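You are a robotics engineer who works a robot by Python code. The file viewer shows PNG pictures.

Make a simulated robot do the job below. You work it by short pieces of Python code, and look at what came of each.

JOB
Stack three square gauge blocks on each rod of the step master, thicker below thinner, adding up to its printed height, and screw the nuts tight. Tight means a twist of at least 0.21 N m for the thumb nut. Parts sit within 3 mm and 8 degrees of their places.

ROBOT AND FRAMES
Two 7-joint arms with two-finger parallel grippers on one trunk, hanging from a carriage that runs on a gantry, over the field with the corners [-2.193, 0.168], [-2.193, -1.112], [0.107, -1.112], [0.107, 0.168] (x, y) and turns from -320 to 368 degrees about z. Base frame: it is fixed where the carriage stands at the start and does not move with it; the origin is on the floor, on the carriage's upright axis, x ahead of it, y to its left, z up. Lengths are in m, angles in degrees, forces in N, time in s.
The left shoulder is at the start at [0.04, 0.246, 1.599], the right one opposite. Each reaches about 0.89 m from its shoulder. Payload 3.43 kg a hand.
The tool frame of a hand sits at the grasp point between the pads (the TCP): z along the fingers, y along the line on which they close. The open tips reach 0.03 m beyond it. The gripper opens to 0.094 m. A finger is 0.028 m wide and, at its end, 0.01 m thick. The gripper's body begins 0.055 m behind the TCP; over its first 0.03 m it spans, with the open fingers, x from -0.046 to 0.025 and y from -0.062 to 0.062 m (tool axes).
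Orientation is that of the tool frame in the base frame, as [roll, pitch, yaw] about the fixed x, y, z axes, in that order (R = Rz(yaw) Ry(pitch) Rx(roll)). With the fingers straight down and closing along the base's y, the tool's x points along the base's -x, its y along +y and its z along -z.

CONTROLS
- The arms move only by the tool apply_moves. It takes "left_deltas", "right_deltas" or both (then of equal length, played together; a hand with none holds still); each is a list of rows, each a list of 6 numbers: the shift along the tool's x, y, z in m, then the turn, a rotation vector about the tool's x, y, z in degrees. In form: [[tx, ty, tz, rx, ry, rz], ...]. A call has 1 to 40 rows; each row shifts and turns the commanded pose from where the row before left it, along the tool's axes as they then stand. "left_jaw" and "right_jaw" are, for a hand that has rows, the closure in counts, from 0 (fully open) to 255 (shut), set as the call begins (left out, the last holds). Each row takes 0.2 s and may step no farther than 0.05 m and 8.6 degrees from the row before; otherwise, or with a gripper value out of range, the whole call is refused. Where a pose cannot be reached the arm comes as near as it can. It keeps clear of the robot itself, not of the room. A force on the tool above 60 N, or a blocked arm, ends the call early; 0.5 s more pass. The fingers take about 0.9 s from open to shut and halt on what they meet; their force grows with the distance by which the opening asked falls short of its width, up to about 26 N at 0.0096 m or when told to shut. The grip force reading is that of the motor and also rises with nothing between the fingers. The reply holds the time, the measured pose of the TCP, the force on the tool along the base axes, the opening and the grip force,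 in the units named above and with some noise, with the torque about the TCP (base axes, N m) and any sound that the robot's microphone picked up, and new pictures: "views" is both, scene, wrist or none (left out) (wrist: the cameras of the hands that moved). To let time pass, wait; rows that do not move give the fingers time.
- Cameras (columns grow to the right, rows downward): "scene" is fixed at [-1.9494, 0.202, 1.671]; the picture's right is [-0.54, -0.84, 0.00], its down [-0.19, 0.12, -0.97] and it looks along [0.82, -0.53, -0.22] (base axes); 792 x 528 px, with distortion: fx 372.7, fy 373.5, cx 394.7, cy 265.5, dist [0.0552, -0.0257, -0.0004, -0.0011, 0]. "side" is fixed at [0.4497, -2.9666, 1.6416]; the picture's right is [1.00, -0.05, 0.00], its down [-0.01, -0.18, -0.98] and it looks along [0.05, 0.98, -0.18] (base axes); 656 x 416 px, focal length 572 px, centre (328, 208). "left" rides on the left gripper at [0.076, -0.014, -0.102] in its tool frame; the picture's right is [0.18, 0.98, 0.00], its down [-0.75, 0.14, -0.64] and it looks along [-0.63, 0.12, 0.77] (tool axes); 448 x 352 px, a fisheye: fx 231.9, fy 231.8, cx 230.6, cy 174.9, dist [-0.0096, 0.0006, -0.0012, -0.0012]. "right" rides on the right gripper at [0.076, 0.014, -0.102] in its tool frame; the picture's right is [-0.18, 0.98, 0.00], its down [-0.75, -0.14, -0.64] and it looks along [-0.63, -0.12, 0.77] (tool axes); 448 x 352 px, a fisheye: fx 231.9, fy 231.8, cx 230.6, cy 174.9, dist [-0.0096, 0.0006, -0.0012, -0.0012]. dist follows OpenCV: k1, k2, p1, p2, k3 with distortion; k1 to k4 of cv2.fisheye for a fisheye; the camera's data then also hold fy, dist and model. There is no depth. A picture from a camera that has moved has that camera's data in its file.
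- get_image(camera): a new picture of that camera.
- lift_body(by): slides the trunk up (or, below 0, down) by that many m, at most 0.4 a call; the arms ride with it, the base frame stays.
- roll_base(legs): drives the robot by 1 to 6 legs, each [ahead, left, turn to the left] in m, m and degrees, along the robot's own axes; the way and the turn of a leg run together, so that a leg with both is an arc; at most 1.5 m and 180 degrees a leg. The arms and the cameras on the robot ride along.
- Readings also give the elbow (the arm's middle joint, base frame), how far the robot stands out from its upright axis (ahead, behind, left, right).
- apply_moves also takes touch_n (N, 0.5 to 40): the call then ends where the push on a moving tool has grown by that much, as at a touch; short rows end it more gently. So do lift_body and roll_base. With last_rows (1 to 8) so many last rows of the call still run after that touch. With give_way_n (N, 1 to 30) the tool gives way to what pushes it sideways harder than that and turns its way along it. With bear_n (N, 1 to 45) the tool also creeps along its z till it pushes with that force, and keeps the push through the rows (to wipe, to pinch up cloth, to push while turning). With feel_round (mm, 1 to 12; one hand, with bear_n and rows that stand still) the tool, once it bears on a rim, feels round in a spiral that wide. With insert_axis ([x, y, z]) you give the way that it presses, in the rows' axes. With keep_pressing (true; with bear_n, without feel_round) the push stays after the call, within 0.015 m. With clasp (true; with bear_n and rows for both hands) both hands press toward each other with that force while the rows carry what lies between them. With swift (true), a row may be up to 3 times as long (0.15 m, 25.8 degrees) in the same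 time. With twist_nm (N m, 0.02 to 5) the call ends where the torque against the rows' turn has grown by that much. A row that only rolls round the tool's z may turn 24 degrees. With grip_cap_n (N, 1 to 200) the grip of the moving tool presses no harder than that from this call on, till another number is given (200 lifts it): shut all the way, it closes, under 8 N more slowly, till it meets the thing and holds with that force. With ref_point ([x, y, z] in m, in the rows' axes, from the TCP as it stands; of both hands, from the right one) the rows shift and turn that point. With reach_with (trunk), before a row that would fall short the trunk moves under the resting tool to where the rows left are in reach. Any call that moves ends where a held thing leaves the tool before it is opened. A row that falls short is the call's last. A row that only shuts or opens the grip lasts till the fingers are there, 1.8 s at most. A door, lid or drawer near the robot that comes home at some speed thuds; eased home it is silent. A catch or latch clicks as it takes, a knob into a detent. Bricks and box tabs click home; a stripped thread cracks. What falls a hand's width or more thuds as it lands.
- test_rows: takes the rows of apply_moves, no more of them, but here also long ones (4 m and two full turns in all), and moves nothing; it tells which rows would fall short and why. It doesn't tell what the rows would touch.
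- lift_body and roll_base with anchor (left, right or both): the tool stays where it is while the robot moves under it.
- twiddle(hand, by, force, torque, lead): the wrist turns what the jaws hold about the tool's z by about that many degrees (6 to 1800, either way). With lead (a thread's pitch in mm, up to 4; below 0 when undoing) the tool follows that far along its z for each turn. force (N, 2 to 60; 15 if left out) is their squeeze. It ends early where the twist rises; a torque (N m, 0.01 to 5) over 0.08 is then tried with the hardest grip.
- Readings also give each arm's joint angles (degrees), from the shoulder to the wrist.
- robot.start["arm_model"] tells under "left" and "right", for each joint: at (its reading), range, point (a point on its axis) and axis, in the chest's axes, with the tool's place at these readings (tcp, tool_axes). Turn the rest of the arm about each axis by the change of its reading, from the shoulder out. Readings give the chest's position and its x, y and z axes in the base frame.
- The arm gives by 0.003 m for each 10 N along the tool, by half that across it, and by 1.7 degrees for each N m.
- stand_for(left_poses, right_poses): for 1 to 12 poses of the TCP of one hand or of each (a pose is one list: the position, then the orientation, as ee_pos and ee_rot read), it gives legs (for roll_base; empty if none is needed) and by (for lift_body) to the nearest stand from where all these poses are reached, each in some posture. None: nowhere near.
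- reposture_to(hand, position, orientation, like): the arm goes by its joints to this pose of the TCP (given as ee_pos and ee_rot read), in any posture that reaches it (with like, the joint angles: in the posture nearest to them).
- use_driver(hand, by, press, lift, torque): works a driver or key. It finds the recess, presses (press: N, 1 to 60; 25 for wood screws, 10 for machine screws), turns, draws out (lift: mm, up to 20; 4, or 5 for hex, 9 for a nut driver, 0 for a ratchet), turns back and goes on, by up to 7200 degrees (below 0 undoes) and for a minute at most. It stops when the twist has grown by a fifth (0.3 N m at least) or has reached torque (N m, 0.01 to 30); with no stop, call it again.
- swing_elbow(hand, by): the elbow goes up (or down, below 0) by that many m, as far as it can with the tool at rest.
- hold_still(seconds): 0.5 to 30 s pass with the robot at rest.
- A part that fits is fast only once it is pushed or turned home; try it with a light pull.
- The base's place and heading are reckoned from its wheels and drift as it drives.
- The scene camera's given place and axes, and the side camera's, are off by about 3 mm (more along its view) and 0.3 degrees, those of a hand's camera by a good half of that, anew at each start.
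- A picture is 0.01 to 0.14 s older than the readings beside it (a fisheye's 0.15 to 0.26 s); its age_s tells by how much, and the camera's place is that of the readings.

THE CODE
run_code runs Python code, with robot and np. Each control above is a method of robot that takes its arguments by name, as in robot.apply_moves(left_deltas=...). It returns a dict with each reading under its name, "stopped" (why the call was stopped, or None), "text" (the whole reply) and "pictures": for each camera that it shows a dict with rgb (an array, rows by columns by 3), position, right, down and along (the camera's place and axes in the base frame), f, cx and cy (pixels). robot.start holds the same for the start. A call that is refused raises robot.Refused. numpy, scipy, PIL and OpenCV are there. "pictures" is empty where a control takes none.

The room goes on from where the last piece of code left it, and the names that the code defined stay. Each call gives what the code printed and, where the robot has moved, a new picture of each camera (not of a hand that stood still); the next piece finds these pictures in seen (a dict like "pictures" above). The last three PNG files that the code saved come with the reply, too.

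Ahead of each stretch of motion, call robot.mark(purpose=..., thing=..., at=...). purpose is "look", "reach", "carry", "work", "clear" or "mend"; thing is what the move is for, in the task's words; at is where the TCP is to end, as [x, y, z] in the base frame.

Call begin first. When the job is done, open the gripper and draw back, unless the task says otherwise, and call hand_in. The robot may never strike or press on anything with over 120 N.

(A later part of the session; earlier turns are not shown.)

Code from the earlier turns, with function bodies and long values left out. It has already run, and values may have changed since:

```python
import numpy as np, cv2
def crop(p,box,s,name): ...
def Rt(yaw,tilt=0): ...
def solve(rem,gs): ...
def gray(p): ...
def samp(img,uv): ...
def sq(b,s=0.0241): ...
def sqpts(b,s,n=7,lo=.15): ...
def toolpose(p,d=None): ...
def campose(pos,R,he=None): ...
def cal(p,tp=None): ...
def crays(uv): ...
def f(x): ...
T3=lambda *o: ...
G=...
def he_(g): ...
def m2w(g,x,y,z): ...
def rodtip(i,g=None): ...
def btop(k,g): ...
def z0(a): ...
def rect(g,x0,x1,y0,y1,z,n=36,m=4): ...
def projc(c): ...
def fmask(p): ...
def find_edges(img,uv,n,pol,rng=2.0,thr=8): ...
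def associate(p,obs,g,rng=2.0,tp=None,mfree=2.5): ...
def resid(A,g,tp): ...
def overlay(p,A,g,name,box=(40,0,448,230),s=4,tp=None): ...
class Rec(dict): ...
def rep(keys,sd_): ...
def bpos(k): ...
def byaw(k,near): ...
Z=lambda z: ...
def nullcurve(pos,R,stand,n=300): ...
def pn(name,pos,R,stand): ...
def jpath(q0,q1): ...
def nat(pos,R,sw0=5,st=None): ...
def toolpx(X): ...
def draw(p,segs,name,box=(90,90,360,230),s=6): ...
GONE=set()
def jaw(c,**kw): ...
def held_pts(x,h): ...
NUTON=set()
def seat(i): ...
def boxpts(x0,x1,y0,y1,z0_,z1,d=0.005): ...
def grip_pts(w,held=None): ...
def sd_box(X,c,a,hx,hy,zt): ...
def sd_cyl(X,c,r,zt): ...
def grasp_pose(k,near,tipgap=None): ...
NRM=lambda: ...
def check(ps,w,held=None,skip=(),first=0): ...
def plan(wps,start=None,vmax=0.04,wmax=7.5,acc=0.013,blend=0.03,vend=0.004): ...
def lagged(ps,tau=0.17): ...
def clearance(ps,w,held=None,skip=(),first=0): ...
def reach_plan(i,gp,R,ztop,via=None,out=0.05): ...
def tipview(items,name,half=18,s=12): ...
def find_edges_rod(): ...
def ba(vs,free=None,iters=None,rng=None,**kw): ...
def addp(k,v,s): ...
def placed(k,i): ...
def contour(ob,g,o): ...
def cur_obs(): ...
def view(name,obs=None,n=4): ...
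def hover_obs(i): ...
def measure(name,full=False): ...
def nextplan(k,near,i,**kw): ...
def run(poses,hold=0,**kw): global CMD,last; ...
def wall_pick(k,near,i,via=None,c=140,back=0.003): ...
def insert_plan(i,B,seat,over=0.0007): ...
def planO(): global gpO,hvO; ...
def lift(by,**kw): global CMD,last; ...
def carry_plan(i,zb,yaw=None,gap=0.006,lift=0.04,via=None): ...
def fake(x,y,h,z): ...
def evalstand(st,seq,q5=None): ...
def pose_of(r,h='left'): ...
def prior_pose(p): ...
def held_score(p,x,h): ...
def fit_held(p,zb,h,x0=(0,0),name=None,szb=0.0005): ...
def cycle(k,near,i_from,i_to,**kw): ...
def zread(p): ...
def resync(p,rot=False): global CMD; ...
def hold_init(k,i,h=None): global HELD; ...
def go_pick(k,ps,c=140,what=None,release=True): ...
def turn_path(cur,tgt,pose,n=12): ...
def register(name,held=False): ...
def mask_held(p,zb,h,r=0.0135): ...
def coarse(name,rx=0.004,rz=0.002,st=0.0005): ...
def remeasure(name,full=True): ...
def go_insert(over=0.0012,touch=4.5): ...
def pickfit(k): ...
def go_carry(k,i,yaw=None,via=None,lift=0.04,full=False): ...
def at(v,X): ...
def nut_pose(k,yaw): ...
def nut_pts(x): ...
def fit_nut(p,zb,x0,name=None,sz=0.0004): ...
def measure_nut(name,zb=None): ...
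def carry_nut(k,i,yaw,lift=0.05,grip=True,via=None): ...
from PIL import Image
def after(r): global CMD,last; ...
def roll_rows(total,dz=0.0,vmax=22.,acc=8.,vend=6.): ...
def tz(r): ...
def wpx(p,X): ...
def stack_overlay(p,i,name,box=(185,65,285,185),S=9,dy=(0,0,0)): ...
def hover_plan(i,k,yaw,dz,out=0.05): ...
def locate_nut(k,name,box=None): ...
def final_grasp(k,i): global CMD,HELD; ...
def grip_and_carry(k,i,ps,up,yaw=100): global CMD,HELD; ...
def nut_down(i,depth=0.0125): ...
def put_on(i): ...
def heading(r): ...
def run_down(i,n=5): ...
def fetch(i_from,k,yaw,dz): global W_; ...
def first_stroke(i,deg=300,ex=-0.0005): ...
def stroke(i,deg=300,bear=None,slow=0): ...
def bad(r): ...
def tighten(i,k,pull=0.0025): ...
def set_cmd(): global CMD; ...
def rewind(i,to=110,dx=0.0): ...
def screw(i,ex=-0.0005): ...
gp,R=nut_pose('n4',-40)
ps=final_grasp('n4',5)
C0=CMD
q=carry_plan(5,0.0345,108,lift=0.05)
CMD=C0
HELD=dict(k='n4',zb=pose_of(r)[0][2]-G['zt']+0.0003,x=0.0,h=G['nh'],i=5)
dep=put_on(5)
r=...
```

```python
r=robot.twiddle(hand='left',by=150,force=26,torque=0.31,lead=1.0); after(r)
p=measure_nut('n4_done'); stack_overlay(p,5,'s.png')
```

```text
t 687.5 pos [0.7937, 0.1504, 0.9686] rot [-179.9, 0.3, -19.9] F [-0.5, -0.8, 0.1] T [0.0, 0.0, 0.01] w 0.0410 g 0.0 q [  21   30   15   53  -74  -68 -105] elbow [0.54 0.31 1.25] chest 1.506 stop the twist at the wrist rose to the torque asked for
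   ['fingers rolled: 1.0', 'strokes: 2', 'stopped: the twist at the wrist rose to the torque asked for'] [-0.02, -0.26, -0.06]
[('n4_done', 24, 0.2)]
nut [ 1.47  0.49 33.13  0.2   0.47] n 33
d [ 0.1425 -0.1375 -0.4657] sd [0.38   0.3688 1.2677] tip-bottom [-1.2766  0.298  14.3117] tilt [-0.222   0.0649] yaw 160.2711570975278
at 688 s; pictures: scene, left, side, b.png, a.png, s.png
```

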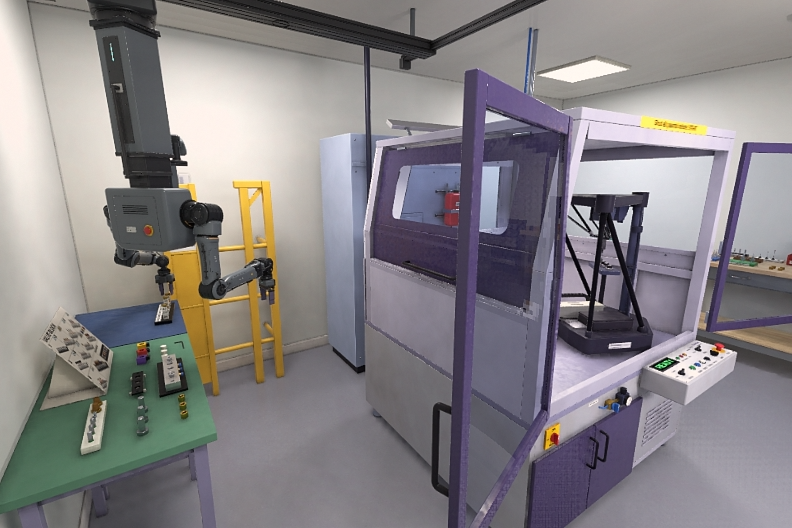

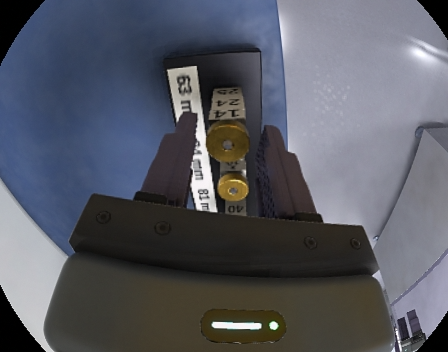

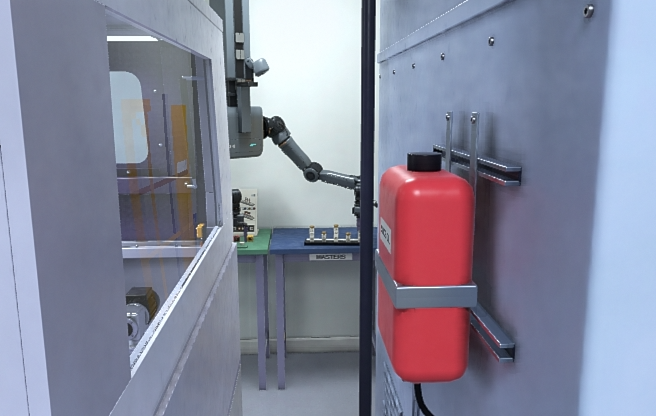

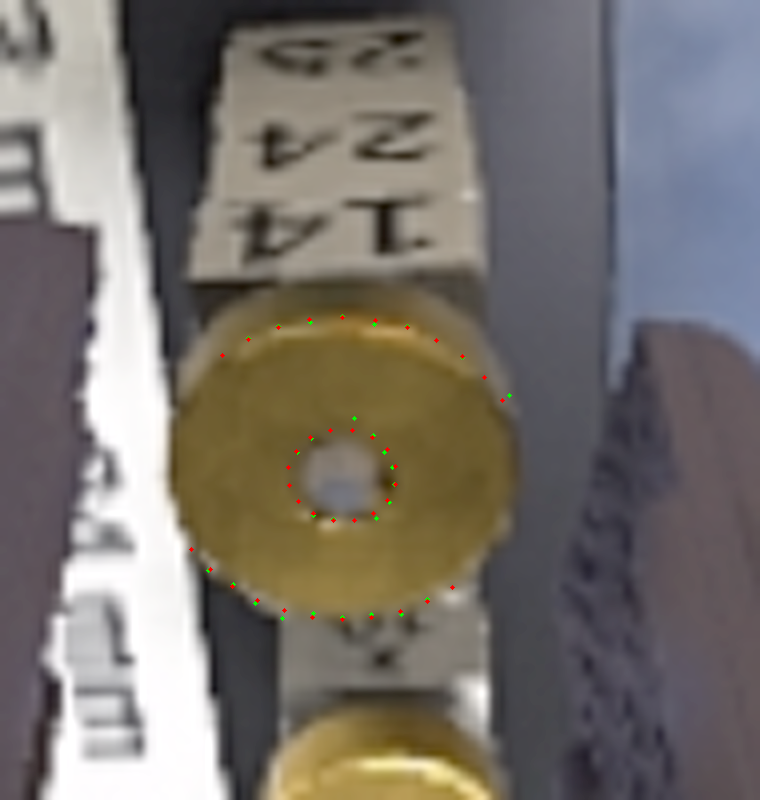

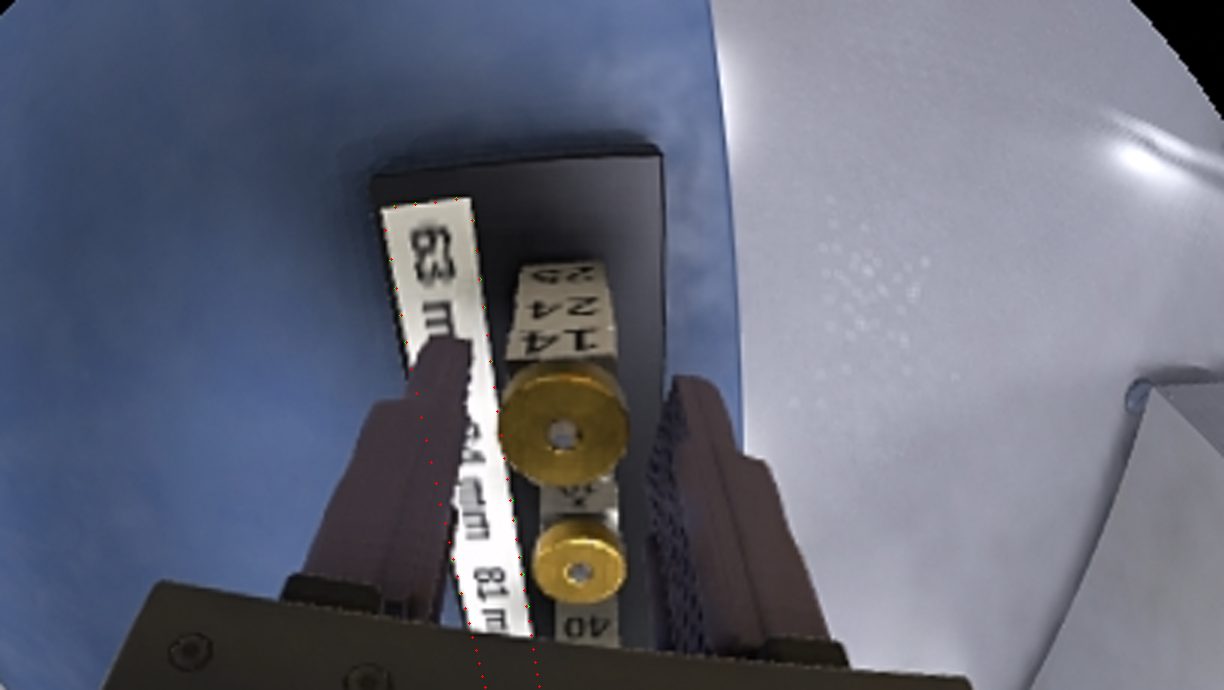

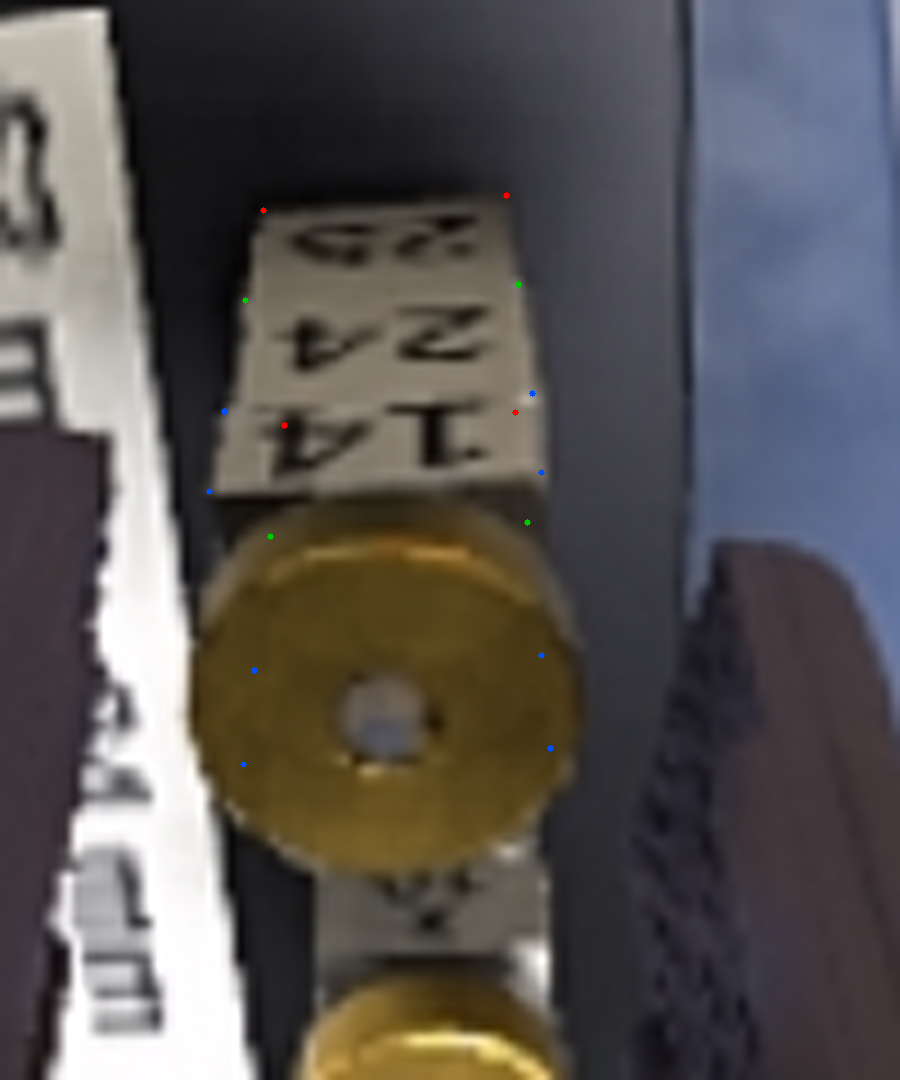

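```python
NUTON.add(5) if isinstance(NUTON,set) else NUTON.append(5)
set_cmd(); p0,R0=CMD
ps=plan([(p0+Z(0.05),R0),(np.array([0.665,0.125,1.075]),Rt(-100))],blend=0.025)
if check(ps,0.094,first=2):
    robot.mark(purpose='clear',thing='step master',at=ps[-1][0].tolist()); run(ps,hold=3,left_jaw=0)
    p=view('final'); im=Image.fromarray(p['rgb']); im.resize((im.width*3,im.height*3),Image.LANCZOS).save('f.png')
```

```text
19 every row is in reach | clear {} | qmin [  16  -14   17   55  -84 -115 -106] qmax [ 26  30  57 106 -56 -70 -46]
t 691.8 pos [0.6663, 0.1242, 1.076] rot [179.9, 0.2, 79.9] F [-0.3, 0.6, -0.8] T [0.0, -0.04, 0.0] w 0.0937 g 0.0 q [  10  -10   41  108  -39 -113  -54] elbow [0.34 0.21 1.17] chest 1.506 stop None err [ 1.  -0.4  1. ]
at 692 s; pictures: scene, left, side, f.png
```

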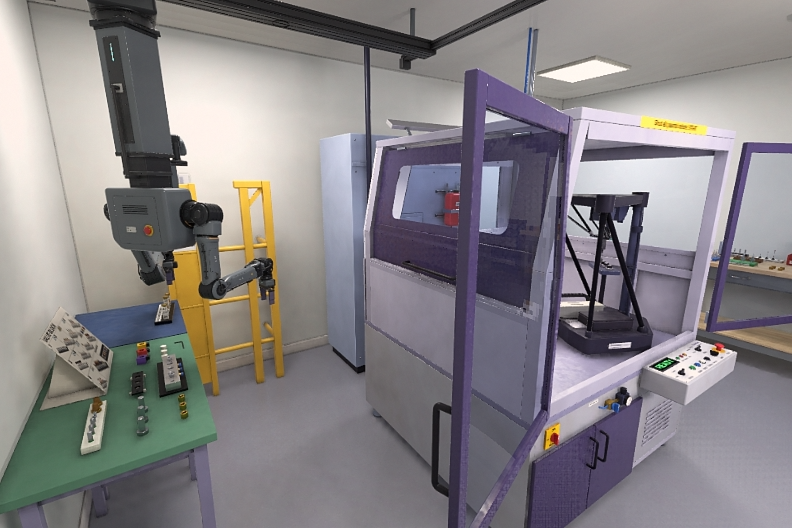

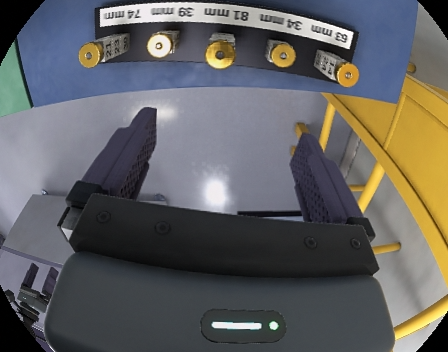

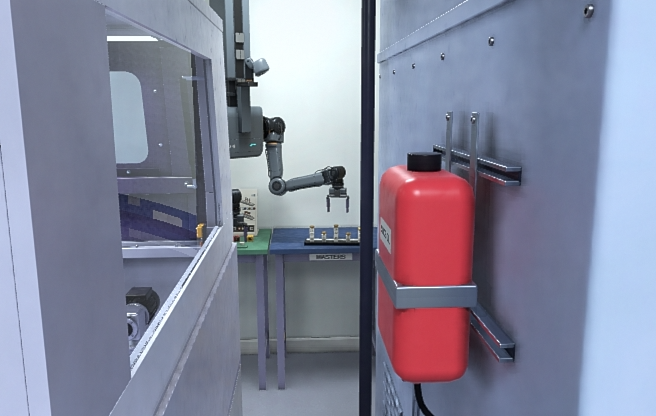

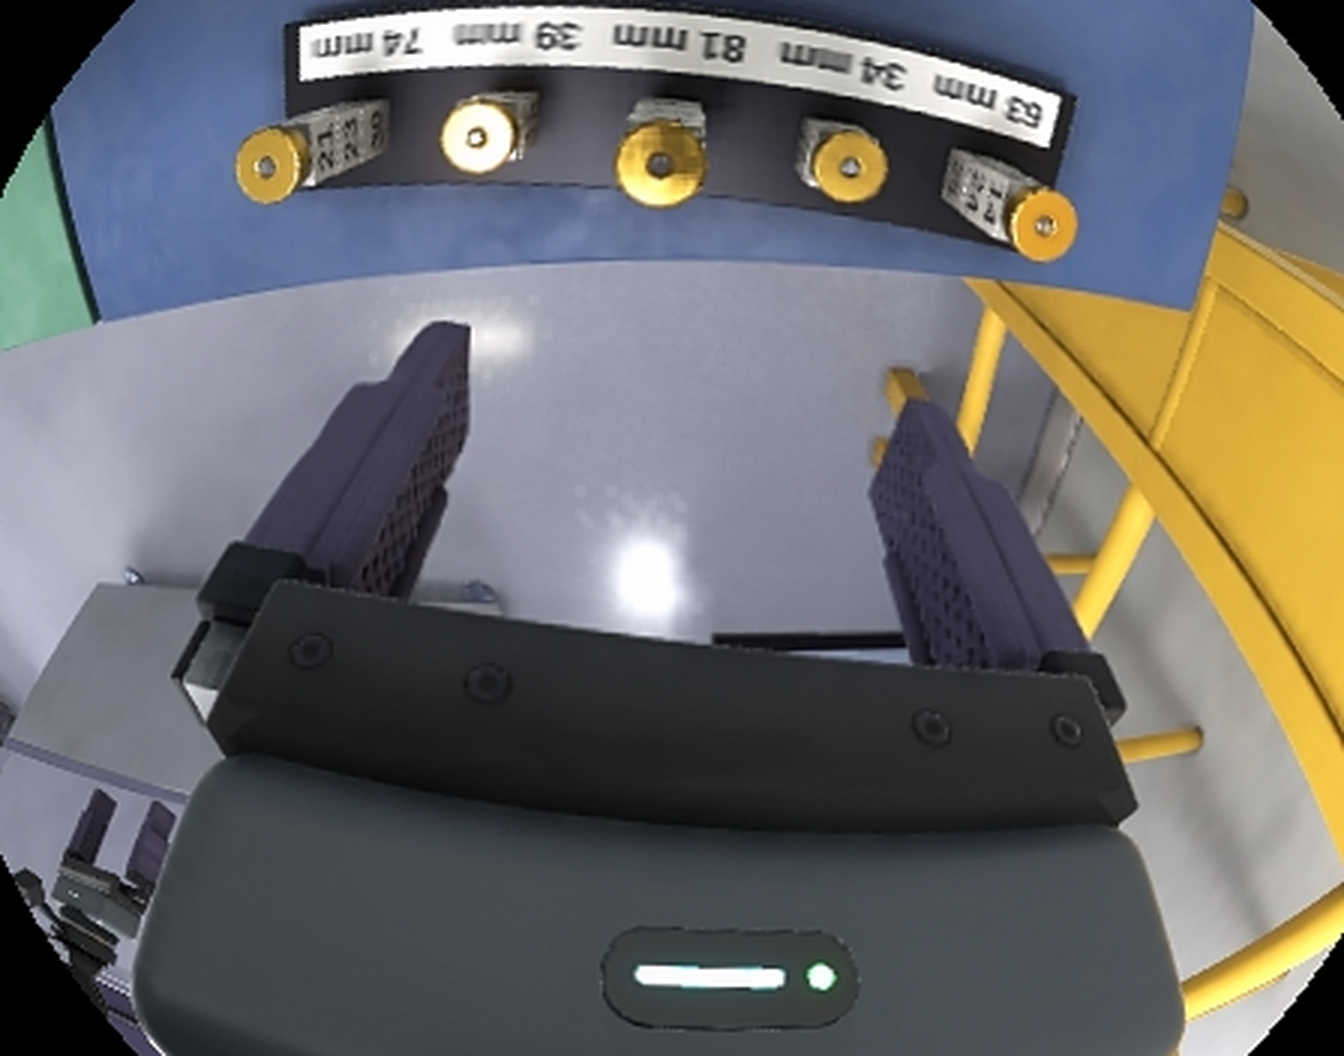

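Request:
hand_in()

```text
Handed in.
```

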